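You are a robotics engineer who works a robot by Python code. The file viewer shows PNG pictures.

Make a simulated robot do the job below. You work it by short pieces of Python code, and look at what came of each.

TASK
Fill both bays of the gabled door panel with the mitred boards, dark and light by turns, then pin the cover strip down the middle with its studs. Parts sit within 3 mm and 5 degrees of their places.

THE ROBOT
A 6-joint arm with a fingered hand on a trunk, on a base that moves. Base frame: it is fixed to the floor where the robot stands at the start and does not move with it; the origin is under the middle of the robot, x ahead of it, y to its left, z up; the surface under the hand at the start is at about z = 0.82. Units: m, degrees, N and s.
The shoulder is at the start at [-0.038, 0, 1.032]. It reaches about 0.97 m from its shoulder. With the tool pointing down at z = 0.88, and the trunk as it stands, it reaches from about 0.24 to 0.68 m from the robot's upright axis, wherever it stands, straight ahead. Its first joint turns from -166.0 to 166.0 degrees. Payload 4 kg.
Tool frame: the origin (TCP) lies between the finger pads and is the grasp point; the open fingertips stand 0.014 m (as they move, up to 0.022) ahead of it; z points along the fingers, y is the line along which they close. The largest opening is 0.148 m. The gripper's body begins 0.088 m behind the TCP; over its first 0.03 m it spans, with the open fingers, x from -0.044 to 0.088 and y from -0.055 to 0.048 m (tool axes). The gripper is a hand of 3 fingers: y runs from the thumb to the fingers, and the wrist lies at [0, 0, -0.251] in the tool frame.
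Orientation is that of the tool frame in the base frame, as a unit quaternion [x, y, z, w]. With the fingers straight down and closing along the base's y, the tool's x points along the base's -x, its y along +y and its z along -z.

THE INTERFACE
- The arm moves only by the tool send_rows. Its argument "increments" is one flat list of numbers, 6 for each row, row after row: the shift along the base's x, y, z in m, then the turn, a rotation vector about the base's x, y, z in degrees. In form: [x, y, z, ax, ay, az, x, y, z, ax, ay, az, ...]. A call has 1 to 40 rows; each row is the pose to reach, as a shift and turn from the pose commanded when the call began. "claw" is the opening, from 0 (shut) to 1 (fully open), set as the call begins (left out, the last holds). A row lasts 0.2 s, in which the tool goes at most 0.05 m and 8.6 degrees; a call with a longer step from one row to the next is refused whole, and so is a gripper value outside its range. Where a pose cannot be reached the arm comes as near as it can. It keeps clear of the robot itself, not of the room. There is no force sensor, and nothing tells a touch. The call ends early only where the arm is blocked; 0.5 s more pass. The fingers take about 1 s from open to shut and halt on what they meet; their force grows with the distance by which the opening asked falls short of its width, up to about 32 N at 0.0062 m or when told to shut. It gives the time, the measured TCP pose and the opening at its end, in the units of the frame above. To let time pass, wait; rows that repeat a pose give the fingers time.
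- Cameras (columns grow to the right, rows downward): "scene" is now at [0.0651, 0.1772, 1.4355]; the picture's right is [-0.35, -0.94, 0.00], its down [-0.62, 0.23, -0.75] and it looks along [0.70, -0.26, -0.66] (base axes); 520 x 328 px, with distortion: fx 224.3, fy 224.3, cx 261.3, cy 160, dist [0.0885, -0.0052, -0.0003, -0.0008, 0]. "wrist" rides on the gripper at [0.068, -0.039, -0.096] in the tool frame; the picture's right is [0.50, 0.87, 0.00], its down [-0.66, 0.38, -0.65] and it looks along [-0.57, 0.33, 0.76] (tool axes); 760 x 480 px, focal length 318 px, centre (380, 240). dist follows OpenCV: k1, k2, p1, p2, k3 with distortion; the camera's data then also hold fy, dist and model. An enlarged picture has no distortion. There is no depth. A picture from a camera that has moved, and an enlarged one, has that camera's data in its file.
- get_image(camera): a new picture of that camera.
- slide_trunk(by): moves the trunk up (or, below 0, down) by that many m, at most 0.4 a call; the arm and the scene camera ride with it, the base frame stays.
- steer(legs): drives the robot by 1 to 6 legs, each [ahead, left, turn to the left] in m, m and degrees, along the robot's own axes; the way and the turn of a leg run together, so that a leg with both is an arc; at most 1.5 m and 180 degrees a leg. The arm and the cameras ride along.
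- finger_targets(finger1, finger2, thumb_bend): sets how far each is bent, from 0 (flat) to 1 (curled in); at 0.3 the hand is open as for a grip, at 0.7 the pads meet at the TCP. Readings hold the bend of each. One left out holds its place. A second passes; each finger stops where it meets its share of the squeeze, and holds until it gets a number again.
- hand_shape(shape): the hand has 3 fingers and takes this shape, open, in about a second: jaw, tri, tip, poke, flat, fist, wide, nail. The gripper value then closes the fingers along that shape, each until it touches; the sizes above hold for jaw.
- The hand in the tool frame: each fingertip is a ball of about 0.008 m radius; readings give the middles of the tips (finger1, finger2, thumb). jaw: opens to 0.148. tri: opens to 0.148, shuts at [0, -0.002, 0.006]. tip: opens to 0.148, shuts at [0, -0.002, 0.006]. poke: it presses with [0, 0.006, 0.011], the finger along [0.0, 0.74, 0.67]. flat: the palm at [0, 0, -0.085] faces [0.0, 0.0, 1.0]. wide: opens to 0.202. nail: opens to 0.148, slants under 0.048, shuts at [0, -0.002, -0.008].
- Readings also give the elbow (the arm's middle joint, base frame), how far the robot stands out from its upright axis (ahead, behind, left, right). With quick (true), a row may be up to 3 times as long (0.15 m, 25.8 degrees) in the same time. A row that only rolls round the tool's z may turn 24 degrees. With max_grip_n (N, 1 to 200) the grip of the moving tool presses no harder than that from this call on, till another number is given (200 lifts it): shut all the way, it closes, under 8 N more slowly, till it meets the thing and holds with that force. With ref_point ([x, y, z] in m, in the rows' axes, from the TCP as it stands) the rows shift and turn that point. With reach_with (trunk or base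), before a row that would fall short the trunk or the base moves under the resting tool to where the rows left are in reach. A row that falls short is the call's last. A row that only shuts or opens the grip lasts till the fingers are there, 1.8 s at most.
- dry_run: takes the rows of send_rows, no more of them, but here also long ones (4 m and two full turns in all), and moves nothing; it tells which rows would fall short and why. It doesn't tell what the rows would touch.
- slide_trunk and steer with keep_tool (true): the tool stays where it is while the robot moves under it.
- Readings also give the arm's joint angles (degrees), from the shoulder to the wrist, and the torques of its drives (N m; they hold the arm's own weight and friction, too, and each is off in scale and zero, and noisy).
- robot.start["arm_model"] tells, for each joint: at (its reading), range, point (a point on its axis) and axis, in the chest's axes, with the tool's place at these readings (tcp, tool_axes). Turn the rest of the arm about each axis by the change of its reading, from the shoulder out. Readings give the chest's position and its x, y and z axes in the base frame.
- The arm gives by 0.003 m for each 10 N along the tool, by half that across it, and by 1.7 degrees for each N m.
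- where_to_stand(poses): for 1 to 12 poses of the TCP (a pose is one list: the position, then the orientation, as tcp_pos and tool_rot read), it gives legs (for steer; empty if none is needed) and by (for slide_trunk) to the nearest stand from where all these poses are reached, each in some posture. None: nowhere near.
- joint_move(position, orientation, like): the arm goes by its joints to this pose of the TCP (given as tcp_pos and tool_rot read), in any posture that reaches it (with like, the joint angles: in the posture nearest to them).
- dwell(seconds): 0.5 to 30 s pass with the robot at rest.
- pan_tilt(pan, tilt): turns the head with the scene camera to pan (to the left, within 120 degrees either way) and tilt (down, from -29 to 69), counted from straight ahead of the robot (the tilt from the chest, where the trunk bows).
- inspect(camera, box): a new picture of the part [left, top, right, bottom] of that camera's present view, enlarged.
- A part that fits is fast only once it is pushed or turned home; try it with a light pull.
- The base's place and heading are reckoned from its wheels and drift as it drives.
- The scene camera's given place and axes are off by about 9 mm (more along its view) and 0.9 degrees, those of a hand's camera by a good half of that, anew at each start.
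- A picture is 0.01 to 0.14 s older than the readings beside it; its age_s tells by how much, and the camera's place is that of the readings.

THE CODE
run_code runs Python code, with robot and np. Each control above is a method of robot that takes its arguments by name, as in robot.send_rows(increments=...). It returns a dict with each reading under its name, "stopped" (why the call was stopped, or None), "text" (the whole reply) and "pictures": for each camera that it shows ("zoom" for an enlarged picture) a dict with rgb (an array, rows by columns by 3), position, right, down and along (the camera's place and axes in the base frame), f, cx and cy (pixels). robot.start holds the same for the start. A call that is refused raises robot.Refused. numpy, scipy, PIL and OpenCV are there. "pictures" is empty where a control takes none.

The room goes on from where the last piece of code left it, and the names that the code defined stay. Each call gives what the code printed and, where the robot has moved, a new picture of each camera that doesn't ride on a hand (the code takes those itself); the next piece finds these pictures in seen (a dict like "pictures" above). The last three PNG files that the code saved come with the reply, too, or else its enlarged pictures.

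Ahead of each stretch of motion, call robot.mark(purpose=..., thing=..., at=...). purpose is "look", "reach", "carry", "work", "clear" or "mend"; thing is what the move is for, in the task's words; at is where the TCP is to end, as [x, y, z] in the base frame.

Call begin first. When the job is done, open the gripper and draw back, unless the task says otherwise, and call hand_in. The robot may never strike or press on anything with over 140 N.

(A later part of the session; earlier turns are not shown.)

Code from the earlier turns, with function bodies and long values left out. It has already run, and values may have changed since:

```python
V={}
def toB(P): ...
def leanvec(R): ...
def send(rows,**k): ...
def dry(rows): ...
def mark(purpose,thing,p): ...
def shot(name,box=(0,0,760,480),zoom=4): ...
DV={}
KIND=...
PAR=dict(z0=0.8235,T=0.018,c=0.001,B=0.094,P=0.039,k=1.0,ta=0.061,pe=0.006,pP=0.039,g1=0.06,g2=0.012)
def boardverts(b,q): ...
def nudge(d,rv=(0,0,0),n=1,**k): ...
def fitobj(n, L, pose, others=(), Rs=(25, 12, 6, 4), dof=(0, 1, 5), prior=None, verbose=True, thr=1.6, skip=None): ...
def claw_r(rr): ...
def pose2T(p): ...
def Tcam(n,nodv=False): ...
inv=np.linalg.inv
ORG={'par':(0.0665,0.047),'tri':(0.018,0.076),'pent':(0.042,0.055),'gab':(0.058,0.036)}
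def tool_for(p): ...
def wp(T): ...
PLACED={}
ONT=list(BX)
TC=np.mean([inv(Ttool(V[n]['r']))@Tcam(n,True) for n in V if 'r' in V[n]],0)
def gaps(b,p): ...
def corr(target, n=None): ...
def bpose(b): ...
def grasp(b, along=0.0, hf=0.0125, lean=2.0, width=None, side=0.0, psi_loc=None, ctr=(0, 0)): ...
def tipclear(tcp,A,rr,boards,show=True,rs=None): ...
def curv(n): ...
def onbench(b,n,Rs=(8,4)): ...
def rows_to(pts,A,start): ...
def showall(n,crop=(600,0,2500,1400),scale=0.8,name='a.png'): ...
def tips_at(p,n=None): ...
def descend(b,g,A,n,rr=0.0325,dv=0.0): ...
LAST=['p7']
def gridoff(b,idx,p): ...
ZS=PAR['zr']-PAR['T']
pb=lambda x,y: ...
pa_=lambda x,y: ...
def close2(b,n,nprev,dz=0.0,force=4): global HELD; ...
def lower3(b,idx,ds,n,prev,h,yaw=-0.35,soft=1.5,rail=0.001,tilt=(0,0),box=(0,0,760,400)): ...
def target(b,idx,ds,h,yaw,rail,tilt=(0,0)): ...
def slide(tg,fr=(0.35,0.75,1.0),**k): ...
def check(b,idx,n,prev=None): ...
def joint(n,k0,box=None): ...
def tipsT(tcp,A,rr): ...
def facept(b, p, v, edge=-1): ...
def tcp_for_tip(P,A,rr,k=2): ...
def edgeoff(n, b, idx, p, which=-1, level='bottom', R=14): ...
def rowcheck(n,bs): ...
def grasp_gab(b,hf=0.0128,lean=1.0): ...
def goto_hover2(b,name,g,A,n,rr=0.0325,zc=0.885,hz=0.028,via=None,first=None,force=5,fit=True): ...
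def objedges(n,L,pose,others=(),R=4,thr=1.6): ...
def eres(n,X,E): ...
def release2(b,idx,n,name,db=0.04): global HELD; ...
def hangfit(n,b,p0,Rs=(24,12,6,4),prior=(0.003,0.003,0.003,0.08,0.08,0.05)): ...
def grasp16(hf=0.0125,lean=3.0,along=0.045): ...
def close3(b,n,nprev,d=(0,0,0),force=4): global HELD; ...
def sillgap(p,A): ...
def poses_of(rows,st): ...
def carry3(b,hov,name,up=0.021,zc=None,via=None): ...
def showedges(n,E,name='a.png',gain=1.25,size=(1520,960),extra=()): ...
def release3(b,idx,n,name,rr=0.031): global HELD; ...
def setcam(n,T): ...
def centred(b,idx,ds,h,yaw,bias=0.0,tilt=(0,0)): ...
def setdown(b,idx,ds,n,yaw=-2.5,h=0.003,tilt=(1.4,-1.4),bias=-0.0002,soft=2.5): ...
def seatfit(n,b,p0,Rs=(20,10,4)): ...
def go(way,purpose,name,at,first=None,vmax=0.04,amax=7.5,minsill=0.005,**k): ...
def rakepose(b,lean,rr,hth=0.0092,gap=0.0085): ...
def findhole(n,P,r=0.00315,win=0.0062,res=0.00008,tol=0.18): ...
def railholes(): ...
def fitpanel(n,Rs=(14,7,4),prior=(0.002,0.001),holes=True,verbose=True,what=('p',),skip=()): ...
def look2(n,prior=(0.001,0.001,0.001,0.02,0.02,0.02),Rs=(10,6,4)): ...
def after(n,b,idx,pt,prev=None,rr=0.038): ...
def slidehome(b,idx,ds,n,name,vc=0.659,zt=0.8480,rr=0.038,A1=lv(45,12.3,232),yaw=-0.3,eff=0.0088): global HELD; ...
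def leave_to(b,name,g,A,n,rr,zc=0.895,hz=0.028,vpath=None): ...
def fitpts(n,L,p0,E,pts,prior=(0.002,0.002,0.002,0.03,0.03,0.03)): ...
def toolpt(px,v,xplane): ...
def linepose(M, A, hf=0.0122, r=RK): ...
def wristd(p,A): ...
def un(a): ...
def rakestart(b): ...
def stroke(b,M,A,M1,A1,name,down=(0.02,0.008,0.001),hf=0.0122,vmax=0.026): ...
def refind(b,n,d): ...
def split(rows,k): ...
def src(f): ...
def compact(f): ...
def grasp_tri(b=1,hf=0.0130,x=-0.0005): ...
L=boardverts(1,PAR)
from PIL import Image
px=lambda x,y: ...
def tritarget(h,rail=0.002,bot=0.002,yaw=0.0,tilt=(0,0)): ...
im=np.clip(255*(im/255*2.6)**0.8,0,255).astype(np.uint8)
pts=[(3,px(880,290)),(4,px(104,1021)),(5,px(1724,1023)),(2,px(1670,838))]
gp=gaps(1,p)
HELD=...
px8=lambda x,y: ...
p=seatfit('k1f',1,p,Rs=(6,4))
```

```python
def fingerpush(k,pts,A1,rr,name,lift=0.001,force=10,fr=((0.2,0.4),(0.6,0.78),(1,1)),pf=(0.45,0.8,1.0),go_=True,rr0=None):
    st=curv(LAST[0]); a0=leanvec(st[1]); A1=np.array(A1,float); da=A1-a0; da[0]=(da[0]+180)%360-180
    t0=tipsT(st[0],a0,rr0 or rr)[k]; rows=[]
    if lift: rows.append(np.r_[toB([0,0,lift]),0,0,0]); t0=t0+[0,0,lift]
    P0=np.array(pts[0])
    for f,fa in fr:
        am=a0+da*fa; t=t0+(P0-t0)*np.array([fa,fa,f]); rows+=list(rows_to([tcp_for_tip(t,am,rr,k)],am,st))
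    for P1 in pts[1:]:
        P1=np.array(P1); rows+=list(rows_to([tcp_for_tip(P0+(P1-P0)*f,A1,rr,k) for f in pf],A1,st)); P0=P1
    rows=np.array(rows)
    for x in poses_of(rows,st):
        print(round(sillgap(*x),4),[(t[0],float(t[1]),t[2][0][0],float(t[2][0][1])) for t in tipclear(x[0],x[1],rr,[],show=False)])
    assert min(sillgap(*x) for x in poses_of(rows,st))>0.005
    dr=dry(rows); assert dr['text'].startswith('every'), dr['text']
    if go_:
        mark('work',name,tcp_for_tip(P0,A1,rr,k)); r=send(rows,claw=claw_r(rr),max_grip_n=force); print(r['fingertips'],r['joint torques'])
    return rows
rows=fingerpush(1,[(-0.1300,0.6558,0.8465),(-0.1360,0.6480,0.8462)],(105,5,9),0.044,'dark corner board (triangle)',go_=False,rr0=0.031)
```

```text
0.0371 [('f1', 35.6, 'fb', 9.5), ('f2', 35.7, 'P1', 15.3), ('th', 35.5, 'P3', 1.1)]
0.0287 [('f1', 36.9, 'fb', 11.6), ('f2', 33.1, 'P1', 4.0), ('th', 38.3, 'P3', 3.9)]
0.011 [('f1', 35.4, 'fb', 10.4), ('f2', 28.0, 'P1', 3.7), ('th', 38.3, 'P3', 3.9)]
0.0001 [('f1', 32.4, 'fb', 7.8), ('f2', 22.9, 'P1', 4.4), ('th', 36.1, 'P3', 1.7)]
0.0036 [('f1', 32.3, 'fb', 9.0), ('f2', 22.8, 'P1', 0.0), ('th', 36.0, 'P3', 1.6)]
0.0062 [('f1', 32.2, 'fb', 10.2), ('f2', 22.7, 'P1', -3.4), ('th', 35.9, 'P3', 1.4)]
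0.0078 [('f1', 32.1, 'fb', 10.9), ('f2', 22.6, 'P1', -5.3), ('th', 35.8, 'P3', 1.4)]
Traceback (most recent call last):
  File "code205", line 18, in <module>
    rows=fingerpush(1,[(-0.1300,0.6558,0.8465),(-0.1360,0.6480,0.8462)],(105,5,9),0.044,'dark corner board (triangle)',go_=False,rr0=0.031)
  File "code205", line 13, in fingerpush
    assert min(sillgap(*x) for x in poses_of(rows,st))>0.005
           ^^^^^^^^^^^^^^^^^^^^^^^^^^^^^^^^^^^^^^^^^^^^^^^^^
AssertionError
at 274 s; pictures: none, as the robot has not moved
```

```python
rows=fingerpush(1,[(-0.1300,0.6558,0.8465),(-0.1360,0.6480,0.8462)],(105,6.5,7.3),0.05,'dark corner board (triangle)',go_=True,rr0=0.031)
shot('k1g'); fitpanel('k1g',Rs=(20,8,5,4)); LAST[0]='k1g'
s=curv('k1g'); print(tipsT(s[0],leanvec(s[1]),0.05).round(4))
PLACED[1]=tritarget(0.00103,rail=0.0003,bot=0.0003)
showall('k1g',name='a.png')
```

```text
0.0371 [('f1', 35.6, 'fb', 9.5), ('f2', 35.7, 'P9', 19.9), ('th', 35.5, 'P3', 1.1)]
0.0357 [('f1', 38.0, 'fb', 17.4), ('f2', 33.1, 'P1', 4.0), ('th', 38.3, 'P3', 3.8)]
0.0208 [('f1', 37.6, 'fb', 17.4), ('f2', 28.0, 'P1', 3.7), ('th', 38.2, 'P3', 3.8)]
0.0117 [('f1', 35.2, 'fb', 15.7), ('f2', 22.9, 'P1', 4.4), ('th', 36.1, 'P3', 1.6)]
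0.0152 [('f1', 35.1, 'fb', 17.6), ('f2', 22.8, 'P1', 0.0), ('th', 35.9, 'P3', 1.5)]
0.0178 [('f1', 35.0, 'fb', 19.1), ('f2', 22.7, 'P1', -3.4), ('th', 35.8, 'P3', 1.4)]
0.0194 [('f1', 34.9, 'fb', 20.1), ('f2', 22.6, 'P1', -5.3), ('th', 35.8, 'P3', 1.3)]
7 rows: every row is in reach
t=275.9 uvz [-0.1694  0.6155  0.8609] psi/lean/dir [104.9    9.62  48.18] gap 0.0841 j [102.9, 55.3, 0.0, 84.7, 13.2, 50.5, -36.3] stop None
[[0.0432, 0.0237, 0.0064], [-0.0448, 0.0248, 0.0058], [-0.0003, -0.0503, 0.0057]] [1.23, -15.91, -0.26, -5.8, 0.08, 0.48, 0.05]
k1g 8 edges 2 holes [ 0.77 -1.77 -0.64 -0.71 -1.07  0.42] med 0.19 max 0.8 holeres [-0.3  0.4 -0.1  0.1] sd [1.05 0.81 0.49 0.14 0.17 0.15]
[[-0.2196  0.6266  0.8594]
 [-0.1366  0.648   0.8473]
 [-0.1585  0.5653  0.8604]]
at 276 s; pictures: scene, a.png
```

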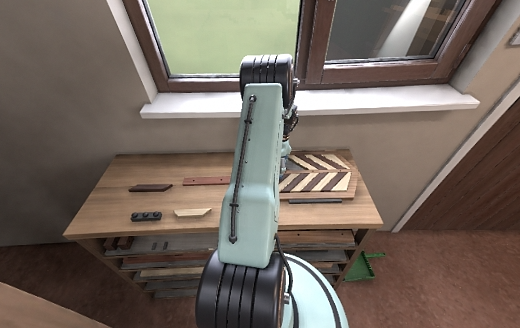

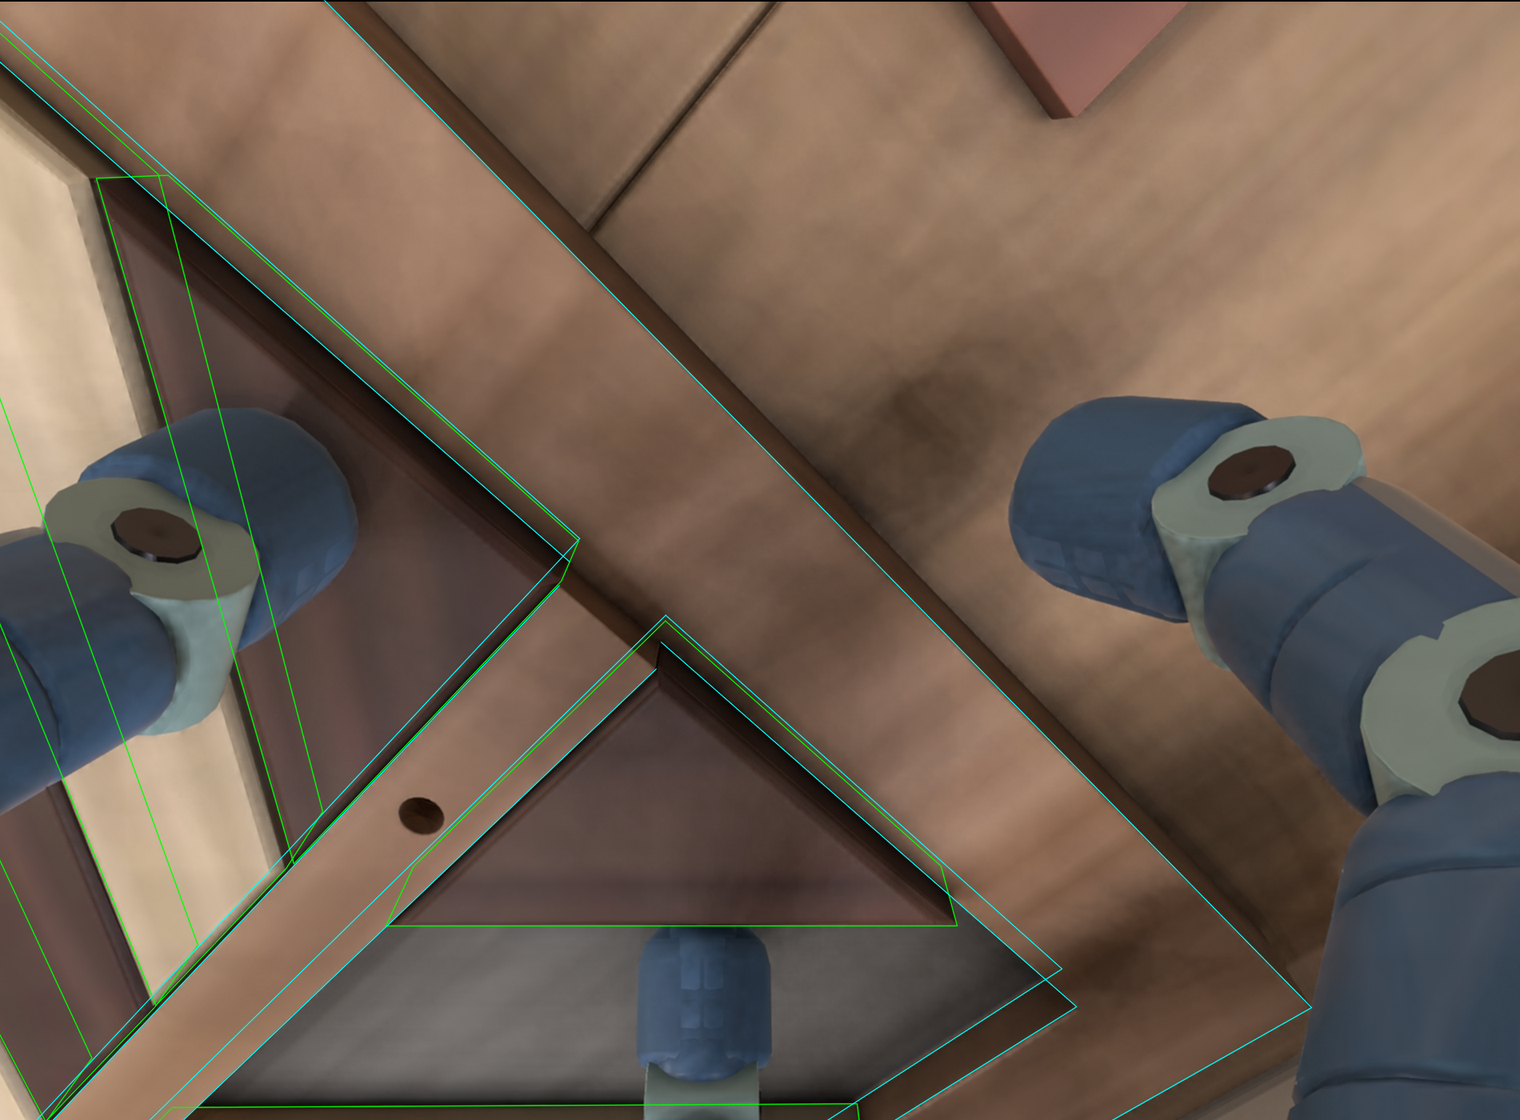

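```python
p=seatfit('k1g',1,PLACED[1],Rs=(6,4)); print(gaps(1,p),gridoff(1,0,p)); PLACED[1]=p
g,A,rr=grasp(15,hf=0.0133,lean=0.5); print(g,A,rr)
goto_hover2(15,'light mitred board (five-sided)',g,A,'k15a',rr=0.0318,zc=0.89,first=[[0.002,0.002,0.001],[0.002,0.001,0.016]],fit=False)
showall('k15a',name='a.png')
```

```text
fit k1g 2 edges pos [-0.15049  0.62839  0.83348] ang [-0.    0.   -0.05] res 0.02 0.0 sd [0.17 0.2  0.1  2.   2.   3.82]
{'rail': array([0.19, 0.21]), 'outer': array([], dtype=float64), 'h': array([1., 1., 1.]), 'yaw': np.float64(-0.02), 'bottom': array([0.16, 0.19])} [-0.32999386 -0.09899968]
[-0.49299466  0.43342651  0.84225874] [ 8.94072043e+01 -5.17302607e-03 -4.99973239e-01] 0.026699100655033458
13 rows: every row is in reach
t=278.9 uvz [-0.492   0.4346  0.8698] psi/lean/dir [ 89.52   0.77 314.78] gap 0.0471 j [58.6, 34.6, 0.0, 121.0, 13.4, 21.5, 20.7] stop None
k15a 18 edges [ 0.23 -4.98 -0.91  1.44  0.87 -0.92] med 0.67 max 2.1 sd [0.39 0.7  0.57 0.14 0.13 0.1 ]
at 279 s; pictures: scene, a.png
```

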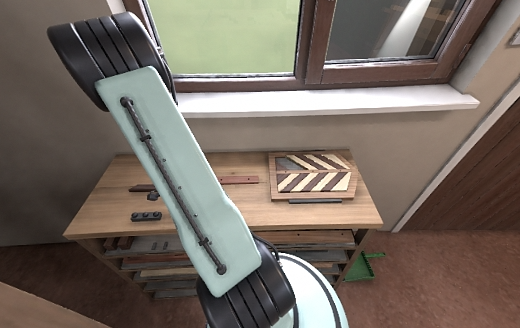

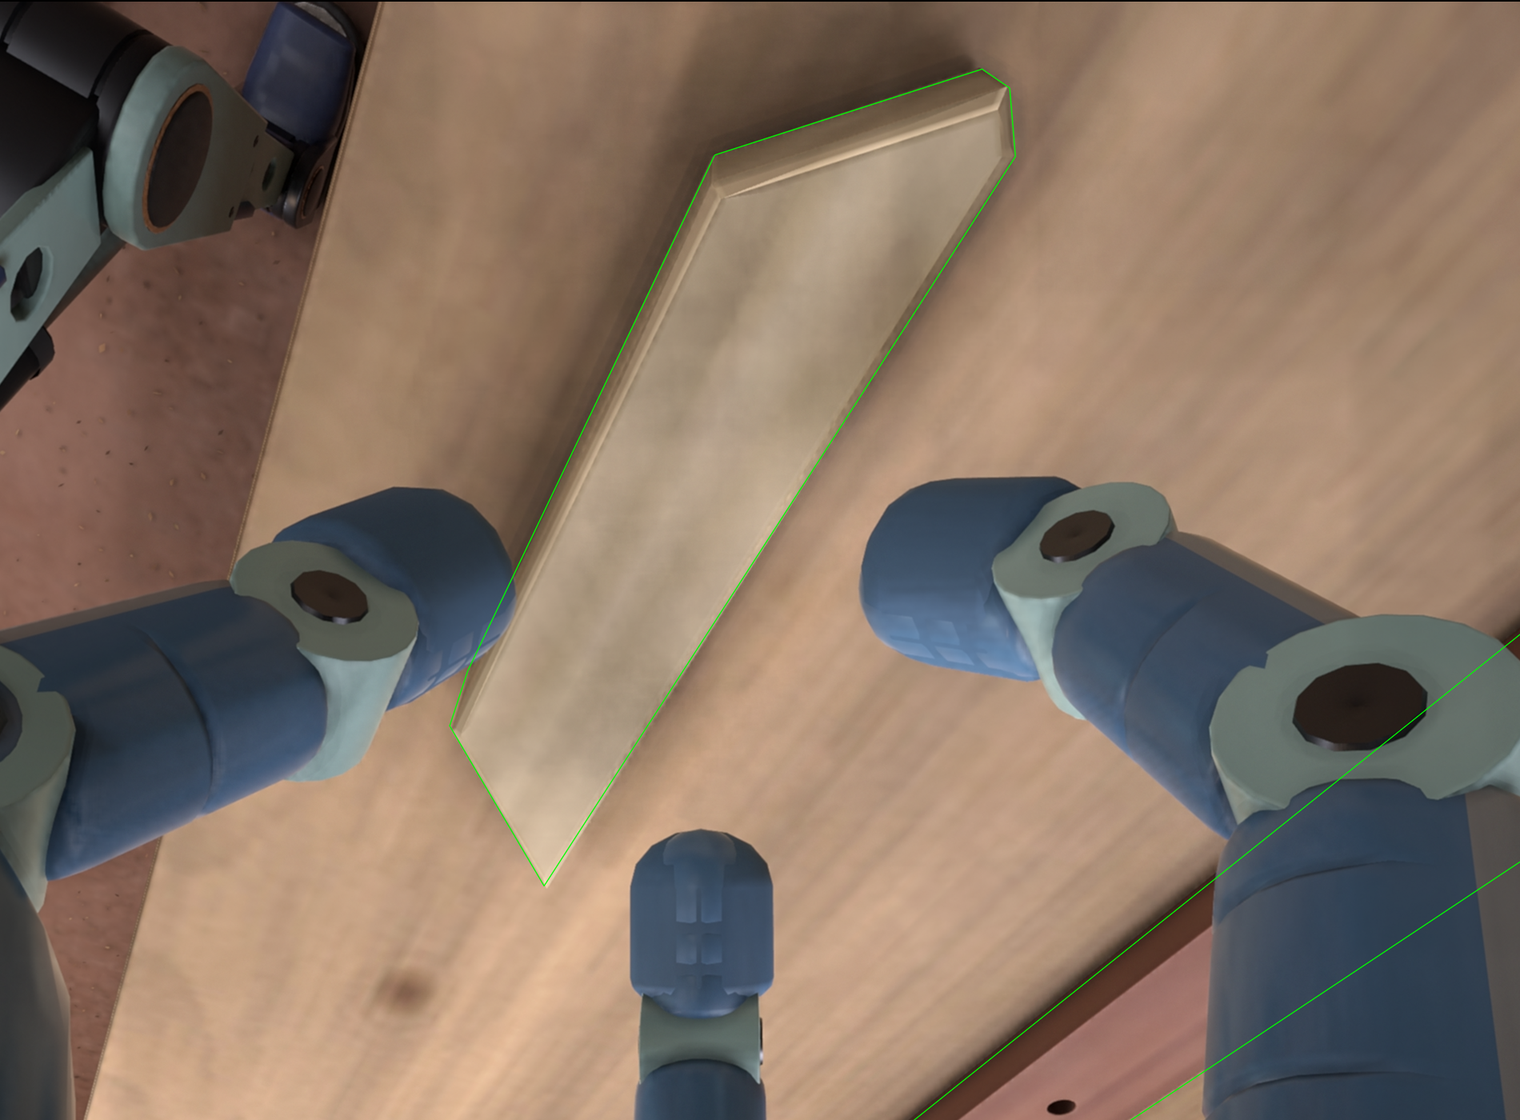

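```python
p=onbench(15,'k15a',Rs=(8,4)); PAR.update({'u15':p[0],'v15':p[1],'a15':p[5]})
g,A,rr=grasp(15,hf=0.0136,lean=0.5); print(g,A,curv('k15a')[0],leanvec(curv('k15a')[1]))
err=descend(15,g,A,'k15b',dv=0.0006,rr=0.0318); print(err)
showall('k15b',name='a.png')
```

```text
fit k15a 7 edges pos [-0.49299  0.42689  0.82358] ang [ 0.    0.   44.75] res 0.3 1.0 sd [0.06 0.05 1.12]
[-0.49296095  0.43357087  0.84255874] [ 8.97502298e+01 -2.17964960e-03 -4.99995249e-01] [-0.49296222  0.43477813  0.87079752] [89.30724113  0.3303788  -0.18970763]
[('f1', np.float64(13.1), [(15, np.float64(1.4)), ('strip', np.float64(106.6))]), ('f2', np.float64(13.1), [(15, np.float64(1.4)), ('strip', np.float64(106.8))]), ('th', np.float64(12.7), [(15, np.float64(2.8)), ('strip', np.float64(154.3))])]
t=280.1 uvz [-0.4913  0.4339  0.8423] psi/lean/dir [ 89.41   0.87 274.49] gap 0.0471 j [57.9, 38.6, 0.0, 120.6, 13.9, 17.7, 20.7] stop None
[0.87, -12.44, -0.21, -3.1, 0.05, -0.06, -0.04]
k15b 7 edges [ 0.16 -1.92  2.22  0.35 -0.13 -0.05] med 0.22 max 1.9 sd [2.3  2.44 1.73 0.35 0.34 0.14]
err [ 0.1 -0.2 -0.3] [-0.45  0.01 -0.31]
[('f1', np.float64(12.9), [(15, np.float64(1.5)), ('strip', np.float64(106.5))]), ('f2', np.float64(12.9), [(15, np.float64(1.0)), ('strip', np.float64(107.1))]), ('th', np.float64(12.2), [(15, np.float64(2.9)), ('strip', np.float64(154.4))])]
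[-8.03801147e-05  1.65986345e-04  3.13562326e-04]
at 280 s; pictures: scene, a.png
```

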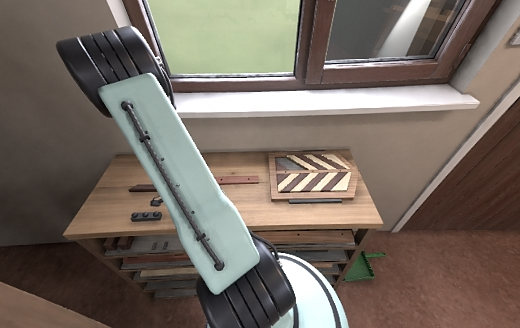

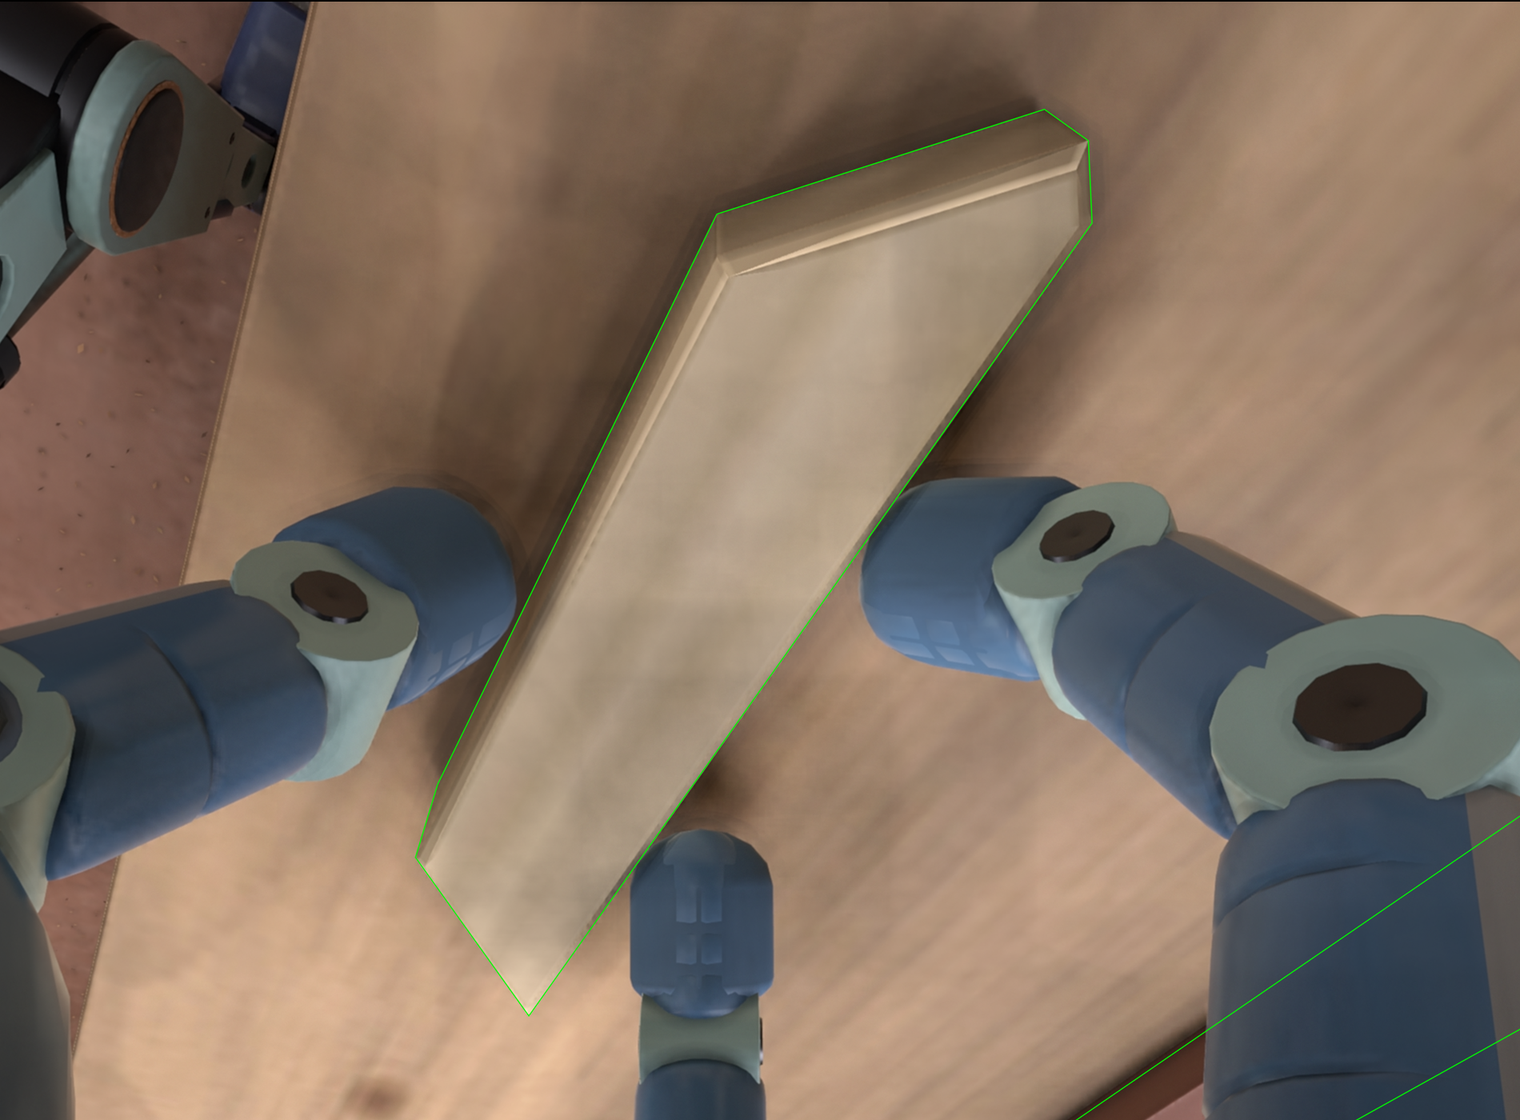

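```python
p=close3(15,'k15c','k15b'); print(p)
hov=centred(15,1,0.008,0.026,-2.0); Th=tool_for(hov); print(gaps(15,hov),gridoff(15,1,hov),wp(Th), sillgap(*wp(Th)),tips_at(hov).round(4))
showall('k15c',name='a.png')
```

```text
t=281.2 uvz [-0.4913  0.4339  0.8424] psi/lean/dir [ 89.41   0.77 277.85] gap 0.0357 j [57.9, 38.5, 0.0, 120.6, 13.9, 17.7, 20.7] stop None
[[0.0236, 0.0141, 0.005], [-0.0193, 0.0115, 0.0056], [0.0, -0.0281, 0.0073]] [0.94, -12.47, -0.12, -3.61, 0.08, -0.01, 0.01]
t=281.8 uvz [-0.4914  0.4339  0.8422] psi/lean/dir [ 89.41   0.77 277.85] gap 0.0347 j [57.9, 38.6, 0.0, 120.6, 13.9, 17.7, 20.7] stop None
[[0.021, 0.0132, 0.0049], [-0.0183, 0.0115, 0.0052], [-0.0001, -0.0262, 0.0063]] [0.94, -12.88, -0.14, -3.62, -0.04, 0.01, 0.04]
k15c 4 edges [-0.1  -0.32 -0.43  1.11  0.06  0.47] med 0.58 max 1.9 sd [1.17 1.4  1.26 0.69 0.32 0.64]
 fit k15c 6 edges pos [-0.49438  0.42833  0.82453] ang [ 1.27 -0.53 43.58] res 0.96 2.6 sd [ 0.11  0.1   0.3  12.95  6.97  3.04]
tips above bottom [np.float64(0.0126), np.float64(0.0123), np.float64(0.0107)] piece in tool [ 0.0014 -0.007   0.0173]
[-0.49437641  0.42833276  0.82453086  0.02217789 -0.00923418  0.76056502]
{'rail': array([1.26, 2.62]), 'outer': array([1.26, 1.49]), 'h': array([26., 26., 26., 26., 26.]), 'yaw': np.float64(-2.0), 'bottom': array([5.58, 6.71])} [ 4.48008714 11.51841695] (array([-0.11320834,  0.65388216,  0.87566388]), array([4.78127682e+01, 7.15176947e-01, 4.19010000e-02])) 0.00896427038161178 [[-0.12    0.6778  0.8708]
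 [-0.092   0.6501  0.8702]
 [-0.1308  0.6344  0.8696]]
at 282 s; pictures: scene, a.png
```

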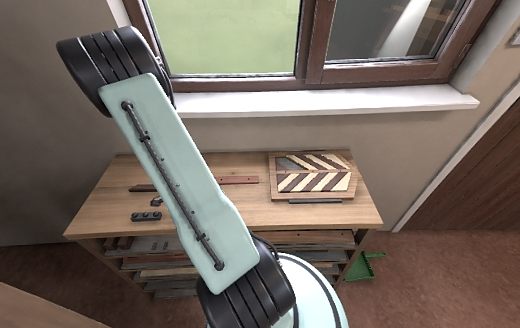

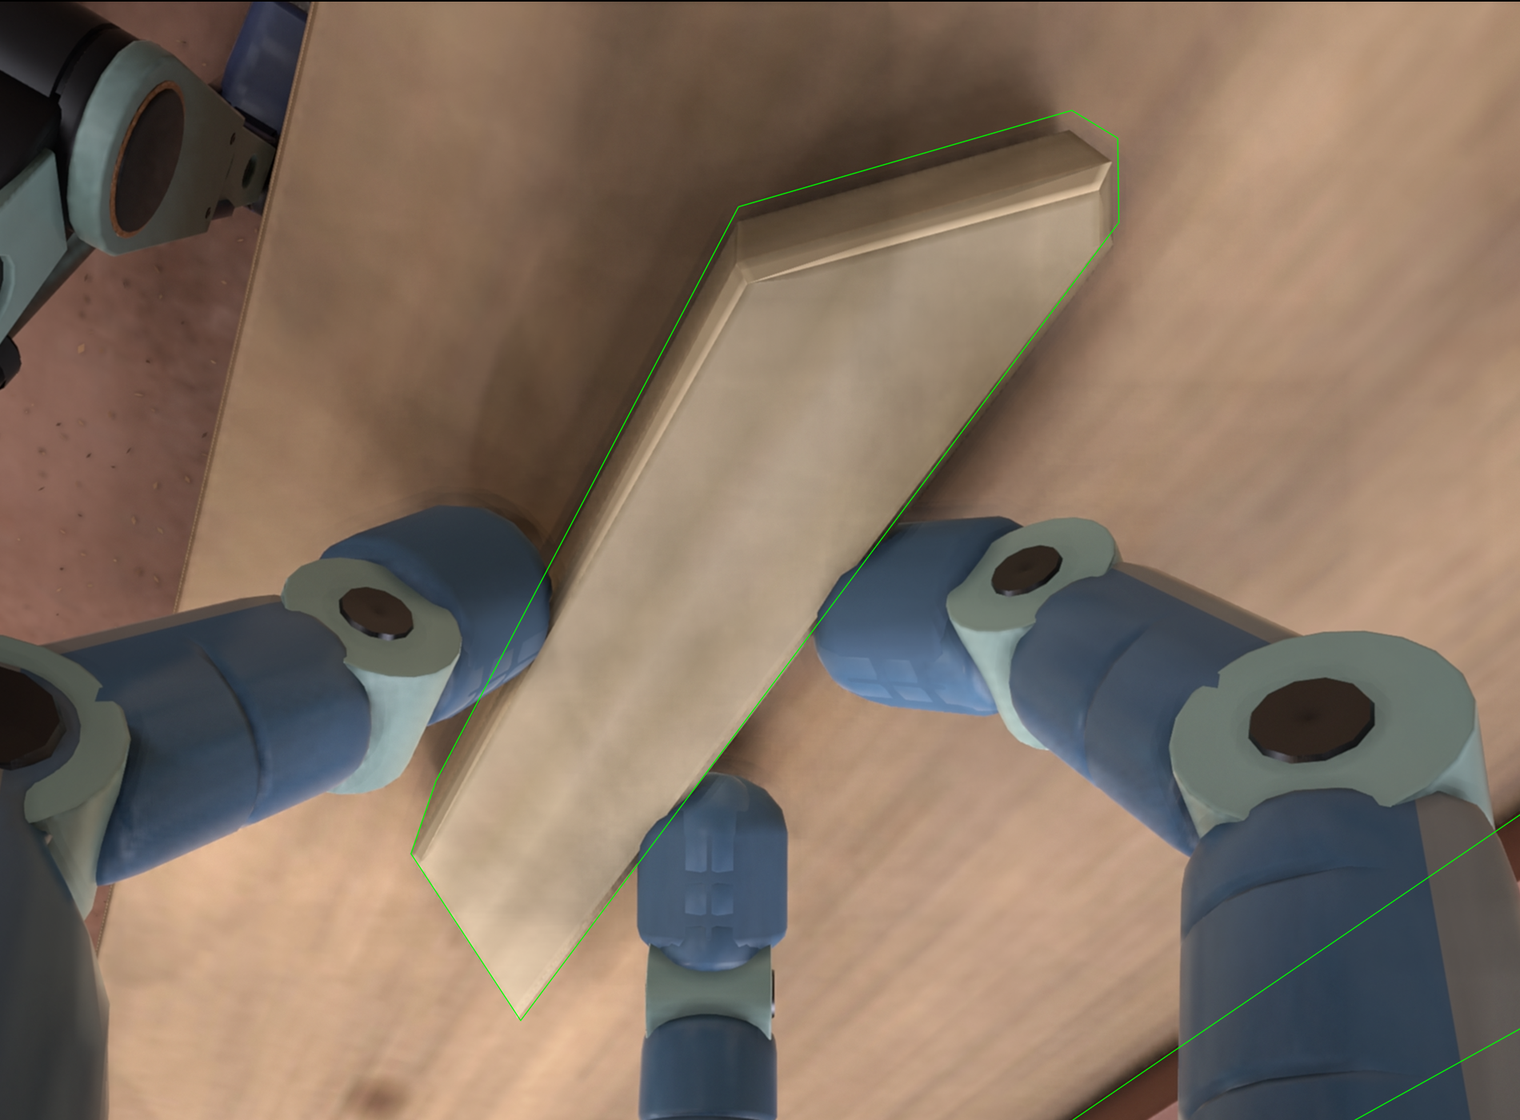

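```python
L=boardverts(15,PAR); DV['k15c']=DV['k15b'].copy()
pts=[(0,px8(737,221)),(4,px8(1070,130)),(9,px8(1111,161)),(8,px8(1113,245)),(7,px8(521,1019)),(6,px8(412,852))]
p=fitpts('k15c',L,bpose(15),[],pts); print(p[:3],np.degrees(p[3:]))
p=fitobj('k15c',L,p,Rs=(4,3),dof=range(6),prior=(0.001,0.001,0.0006,0.02,0.01,0.02))
HELD['T']=inv(Tcam('k15c'))@pose2T(p); HELD['p']=p; HELD['n']='k15c'
print('tips above bottom',(tips_at(p)[:,2]-p[2]).round(4),(TC@HELD['T'])[:3,3].round(4))
hov=centred(15,1,0.008,0.026,-2.0); Th=tool_for(hov); print(gaps(15,hov),gridoff(15,1,hov),wp(Th), sillgap(*wp(Th)),tips_at(hov).round(4))
```

```text
[ 0.5  1.1  0.3 -0.5  0.1  0.1 -0.5 -0.8 -0.8 -1.   0.2  1.  -0.1  0.5
  0.4  1.4  0.3 -0.8]
[-0.49314435  0.42787694  0.82431003] [ 2.3531164   0.52615308 43.37541416]
 fit k15c 7 edges pos [-0.49311  0.42765  0.82427] ang [ 2.23  0.48 43.24] res 0.45 1.2 sd [0.06 0.07 0.23 9.   4.81 1.78]
tips above bottom [0.0132 0.0128 0.0112] [ 0.0002 -0.0066  0.0178]
{'rail': array([1.26, 2.62]), 'outer': array([1.26, 1.49]), 'h': array([26., 26., 26., 26., 26.]), 'yaw': np.float64(-2.0), 'bottom': array([5.58, 6.71])} [ 4.48008714 11.51841695] (array([-0.11447726,  0.65487886,  0.87606877]), array([47.98657158,  0.59790356,  1.39713444])) 0.003000973421636341 [[-0.1213  0.6786  0.8707]
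 [-0.0932  0.651   0.8707]
 [-0.132   0.6352  0.8704]]
at 282 s; pictures: none, as the robot has not moved
```

```python
hov=centred(15,1,0.008,0.026,-2.0,tilt=(1.4,-1.4)); Th=tool_for(hov); print(gaps(15,hov),wp(Th), sillgap(*wp(Th)),tips_at(hov).round(4))
carry3(15,hov,'light mitred board (five-sided)',up=0.024)
p=look2('k15d',prior=(0.002,0.002,0.001,0.03,0.03,0.03),Rs=(14,8,4))
print(gridoff(15,1,p),tips_at(p).round(4))
showall('k15d',name='a.png')
```

```text
{'rail': array([1.27, 2.61]), 'outer': array([1.27, 1.49]), 'h': array([25.5, 25.6, 26.6, 26.4, 26.2]), 'yaw': np.float64(-2.0), 'bottom': array([5.59, 6.73])} (array([-0.11489834,  0.65444557,  0.87629962]), array([ 4.79768077e+01, -8.02017244e-01, -2.85396804e-03])) 0.008563399552196246 [[-0.1216  0.6783  0.8713]
 [-0.0935  0.6507  0.8714]
 [-0.1323  0.6349  0.8698]]
sill 0.0086 0.0086 [-0.1149  0.6544  0.8763] [47.98 -0.8  -0.  ]
16 rows: every row is in reach
t=285.4 uvz [-0.1149  0.6544  0.8766] psi/lean/dir [ 48.23   0.57 193.83] gap 0.0341 j [105.2, 55.2, 0.0, 81.4, 6.7, 44.8, 22.8] stop None
[[0.021, 0.0118, 0.0052], [-0.0183, 0.0115, 0.0052], [0.0005, -0.027, 0.0068]] [1.38, -16.66, -0.43, -6.55, 0.01, -0.11, 0.0]
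k15d 12 edges 1 holes [ 0.93 -0.36 -1.3   0.38 -0.    0.07] med 0.29 max 1.5 holeres [0.1 0.9] sd [0.48 0.62 0.54 0.13 0.11 0.07]
 fit k15d 7 edges pos [-0.12052  0.64878  0.8587 ] ang [ 0.94 -3.15  2.32] res 0.3 0.9 sd [ 0.06  0.06  0.26 10.84  4.91  1.95]
  moved in hand [-0.29 -0.45  0.1 ] [-0.5  -1.95  0.04]
{'rail': array([0.49, 2.1 ]), 'outer': array([2.42, 2.69]), 'h': array([24.2, 26.8, 29. , 25.1, 24.7]), 'yaw': np.float64(-2.39), 'bottom': array([3.9 , 5.27])}
[1.52032853 9.81678226] [[-0.1237  0.6768  0.8712]
 [-0.0946  0.6504  0.8715]
 [-0.1342  0.6342  0.8694]]
at 285 s; pictures: scene, a.png
```

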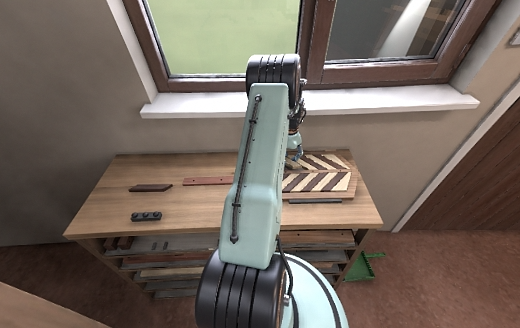

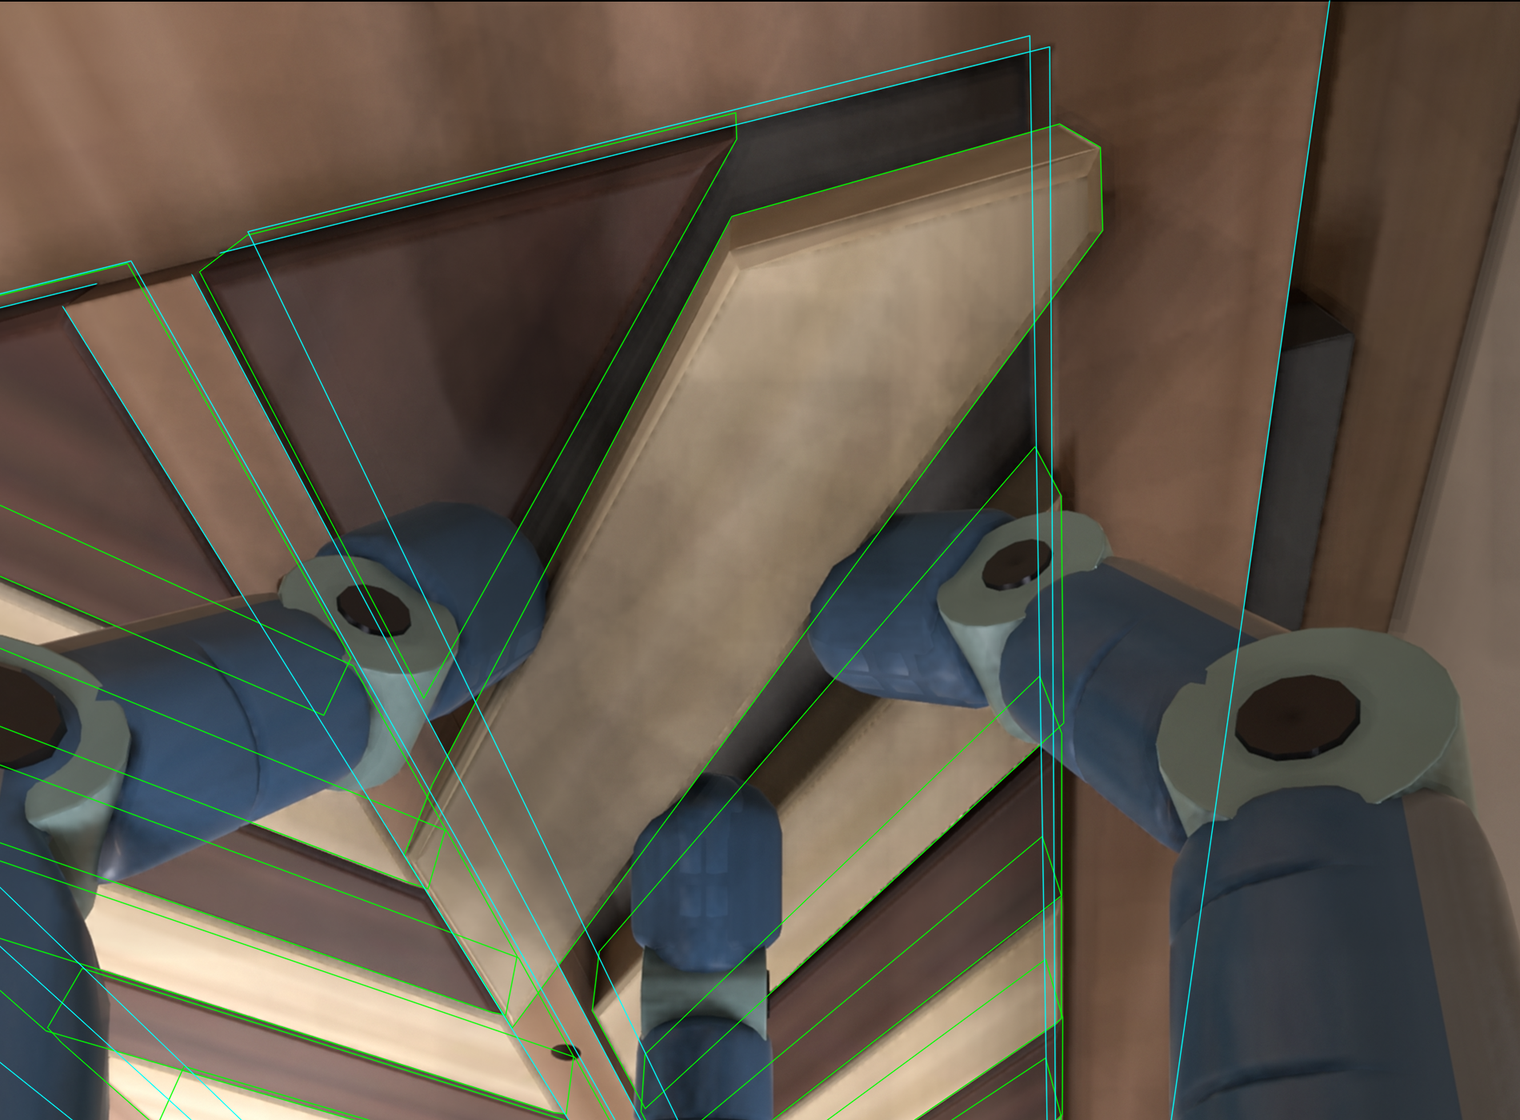

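```python
tg=centred(15,1,0.009,0.0158,-2.3,tilt=(0.9,-1.7),bias=0.0003); print(gaps(15,tg),tips_at(tg).round(4),wp(tool_for(tg)),sillgap(*wp(tool_for(tg))))
d,rv=corr(tg); print(d*1000,rv)
r=send([np.r_[toB([d[0],d[1],d[2]*f]),toB(rv)] for f in (0.3,0.7,0.92,1.0)],claw=0.0,max_grip_n=2.5); print(r['fingertips'],r['joint torques'])
p=look2('k15e',prior=(0.002,0.002,0.001,0.03,0.03,0.03),Rs=(10,6,4))
print(gridoff(15,1,p),tips_at(p).round(4))
showall('k15e',name='a.png')
```

```text
{'rail': array([1.71, 3.27]), 'outer': array([1.12, 1.38]), 'h': array([14.9, 15.8, 17. , 15.5, 15.3]), 'yaw': np.float64(-2.3), 'bottom': array([5.92, 7.22])} [[-0.1214  0.678   0.8608]
 [-0.0923  0.6516  0.8603]
 [-0.132   0.6354  0.8593]] (array([-0.11352173,  0.65525262,  0.86585953]), array([ 4.82467864e+01,  8.39871562e-01, -6.83570370e-03])) 0.00777005085906228
[  2.41927201   1.25368549 -10.56904215] [-0.04055731  1.45219675 -0.08103616]
t=286.3 uvz [-0.1119  0.657   0.865 ] psi/lean/dir [ 48.35   0.62 342.55] gap 0.0345 j [105.9, 56.8, 0.0, 80.2, 8.4, 44.8, 20.9] stop None
[[0.0223, 0.0124, 0.0049], [-0.0183, 0.0115, 0.0052], [0.0005, -0.027, 0.0068]] [1.42, -16.52, -0.22, -6.91, 0.02, 0.0, 0.03]
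k15e 12 edges 1 holes [ 0.9  -1.07 -0.67 -0.11 -0.49 -0.6 ] med 0.34 max 1.5 holeres [0.3 1.2] sd [0.44 0.6  0.51 0.11 0.1  0.06]
 fit k15e 7 edges pos [-0.11829  0.65066  0.84791] ang [ 1.04 -0.68  2.5 ] res 0.15 0.3 sd [ 0.06  0.06  0.25 10.11  4.64  1.78]
  moved in hand [-0.03  0.3  -0.48] [0.04 1.21 0.17]
{'rail': array([2.46, 4.2 ]), 'outer': array([0.67, 0.96]), 'h': array([15.3, 15. , 15.5, 16. , 15.9]), 'yaw': np.float64(-2.57), 'bottom': array([5.92, 7.37])}
[ 5.44324663 14.54675887] [[-0.1218  0.6797  0.8613]
 [-0.092   0.652   0.8606]
 [-0.1317  0.6357  0.8594]]
at 286 s; pictures: scene, a.png
```

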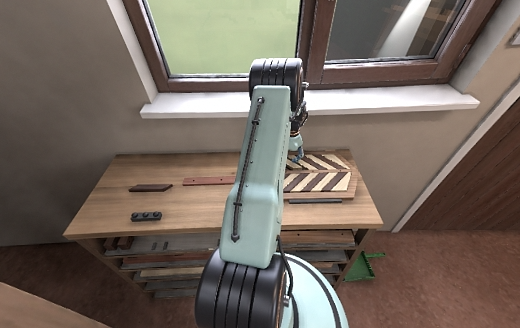

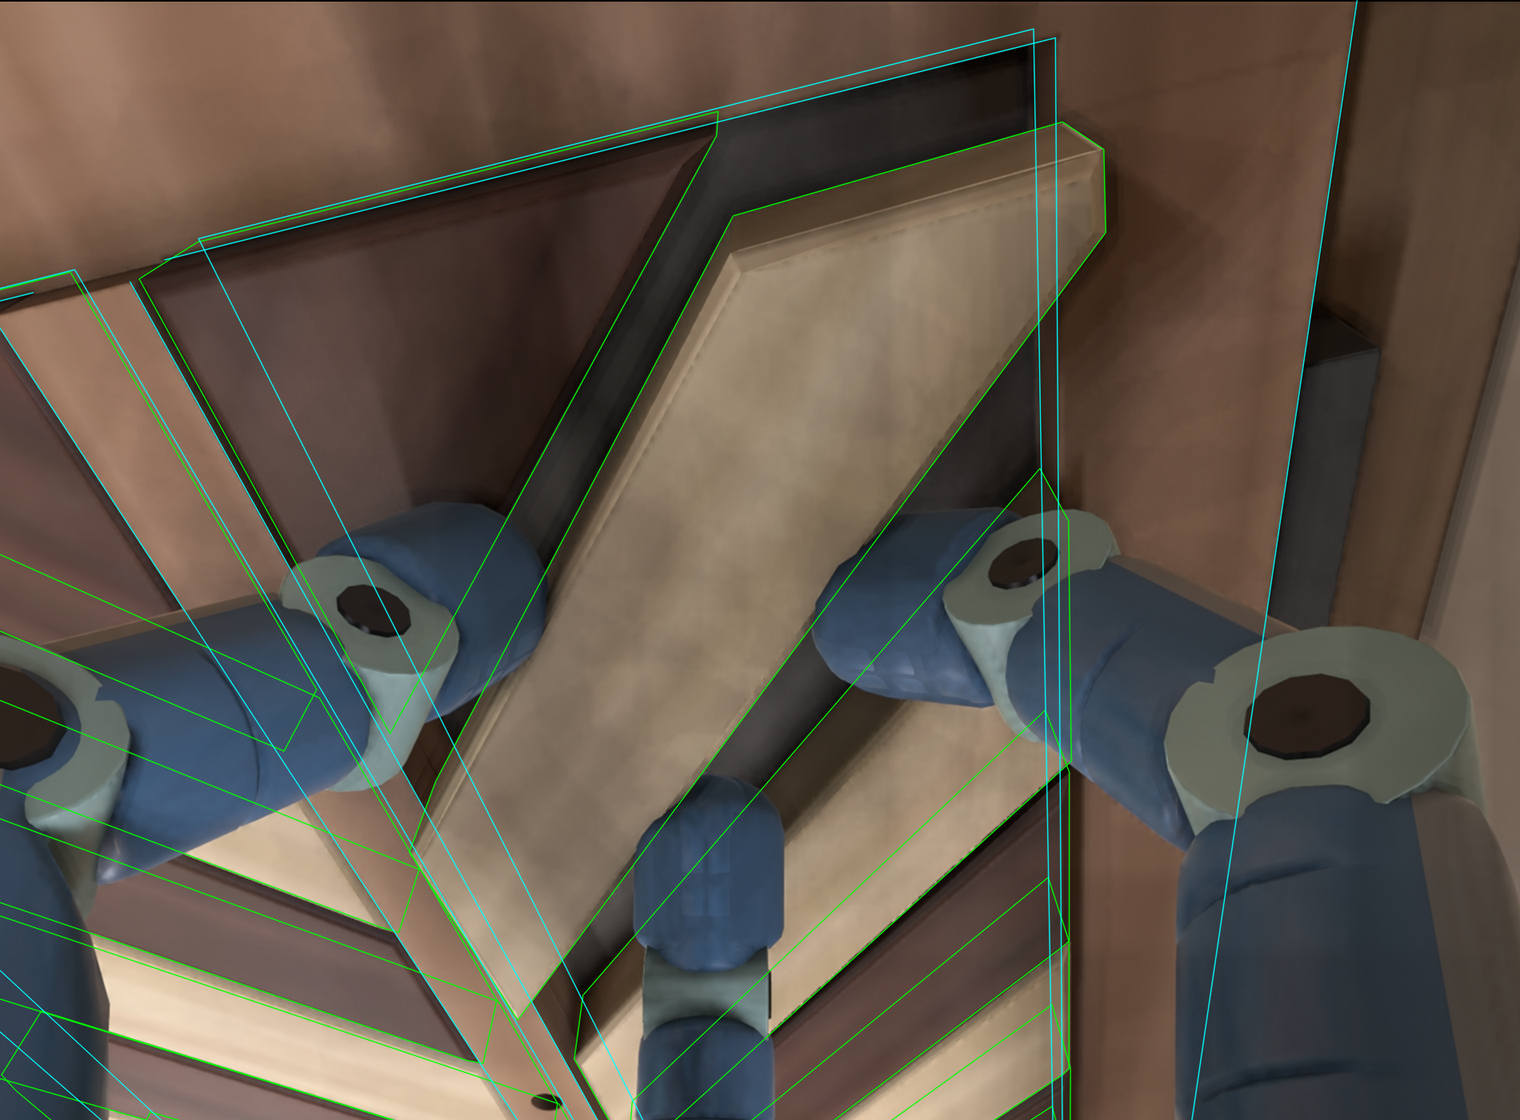

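```python
r=nudge([0.0,-0.0013,-0.001],n=2); print(r['fingertips'],r['joint torques'])
p=look2('k15f',prior=(0.001,0.001,0.001,0.02,0.02,0.02),Rs=(8,4))
print(gridoff(15,1,p),tips_at(p).round(4))
gp=gaps(15,p)
if gp['outer'].min()>1.2 and gp['rail'].min()>-0.2:
    p0=p.copy(); p0[2]=ZS; p0[3:5]=0
    mark('clear','light mitred board (five-sided)',curv('k15f')[0]); r=send([[0]*6],claw=claw_r(0.032)); print(r['fingertips'])
    HELD=None; PLACED[15]=p0; shot('k15g'); fitpanel('k15g',Rs=(16,6,4)); LAST[0]='k15g'
    p=hangfit('k15g',15,p0); print(gaps(15,p),gridoff(15,1,p)); PLACED[15]=p
    showall('k15g',name='a.png')
else: showall('k15f',name='a.png')
```

```text
t=286.7 uvz [-0.1112  0.6555  0.8642] psi/lean/dir [ 48.35   0.62 342.55] gap 0.0347 j [105.9, 56.8, 0.0, 80.5, 8.5, 44.6, 20.8] stop None
[[0.0223, 0.0124, 0.0049], [-0.0183, 0.0115, 0.0052], [0.0005, -0.027, 0.0068]] [1.64, -16.65, -0.35, -6.85, 0.03, 0.02, 0.03]
k15f 12 edges 1 holes [ 1.28  0.11  1.22 -0.21  0.2   0.2 ] med 0.28 max 1.8 holeres [0.2 1.1] sd [0.43 0.6  0.52 0.11 0.09 0.06]
 fit k15f 7 edges pos [-0.11816  0.64987  0.8467 ] ang [ 1.15 -0.72  2.53] res 0.15 0.3 sd [0.06 0.06 0.24 9.36 4.47 1.7 ]
  moved in hand [0.04 0.1  0.06] [ 0.12 -0.04  0.04]
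{'rail': array([1.68, 3.44]), 'outer': array([1.49, 1.78]), 'h': array([14.1, 13.7, 14.3, 14.8, 14.8]), 'yaw': np.float64(-2.6), 'bottom': array([6.01, 7.49])}
[ 4.64072484 13.86973472] [[-0.1217  0.6788  0.86  ]
 [-0.0919  0.6511  0.8593]
 [-0.1316  0.6348  0.8581]]
t=287.7 uvz [-0.1124  0.6549  0.8641] psi/lean/dir [ 48.35   0.62 342.55] gap 0.0495 j [106.0, 56.8, 0.0, 80.6, 8.5, 44.5, 20.7] stop None
[[0.0274, 0.0159, 0.0063], [-0.0272, 0.0159, 0.0057], [0.0001, -0.0325, 0.0069]]
k15g 12 edges 1 holes [ 0.4   0.33 -0.78 -0.29  0.46 -0.19] med 0.32 max 1.6 holeres [0.2 1. ] sd [0.45 0.58 0.51 0.11 0.1  0.06]
 fit k15g 7 edges pos [-0.1162   0.64983  0.83378] ang [ 0.78 -0.17  0.18] res 0.37 1.6 sd [ 0.08  0.08  0.36 15.21  6.42  2.72]
{'rail': array([0.78, 0.96]), 'outer': array([0.01, 0.04]), 'h': array([1.5, 0.8, 1. , 2. , 2. ]), 'yaw': np.float64(-0.26), 'bottom': array([10.19, 10.34])} [10.44910836 11.48359682]
at 288 s; pictures: scene, a.png
```

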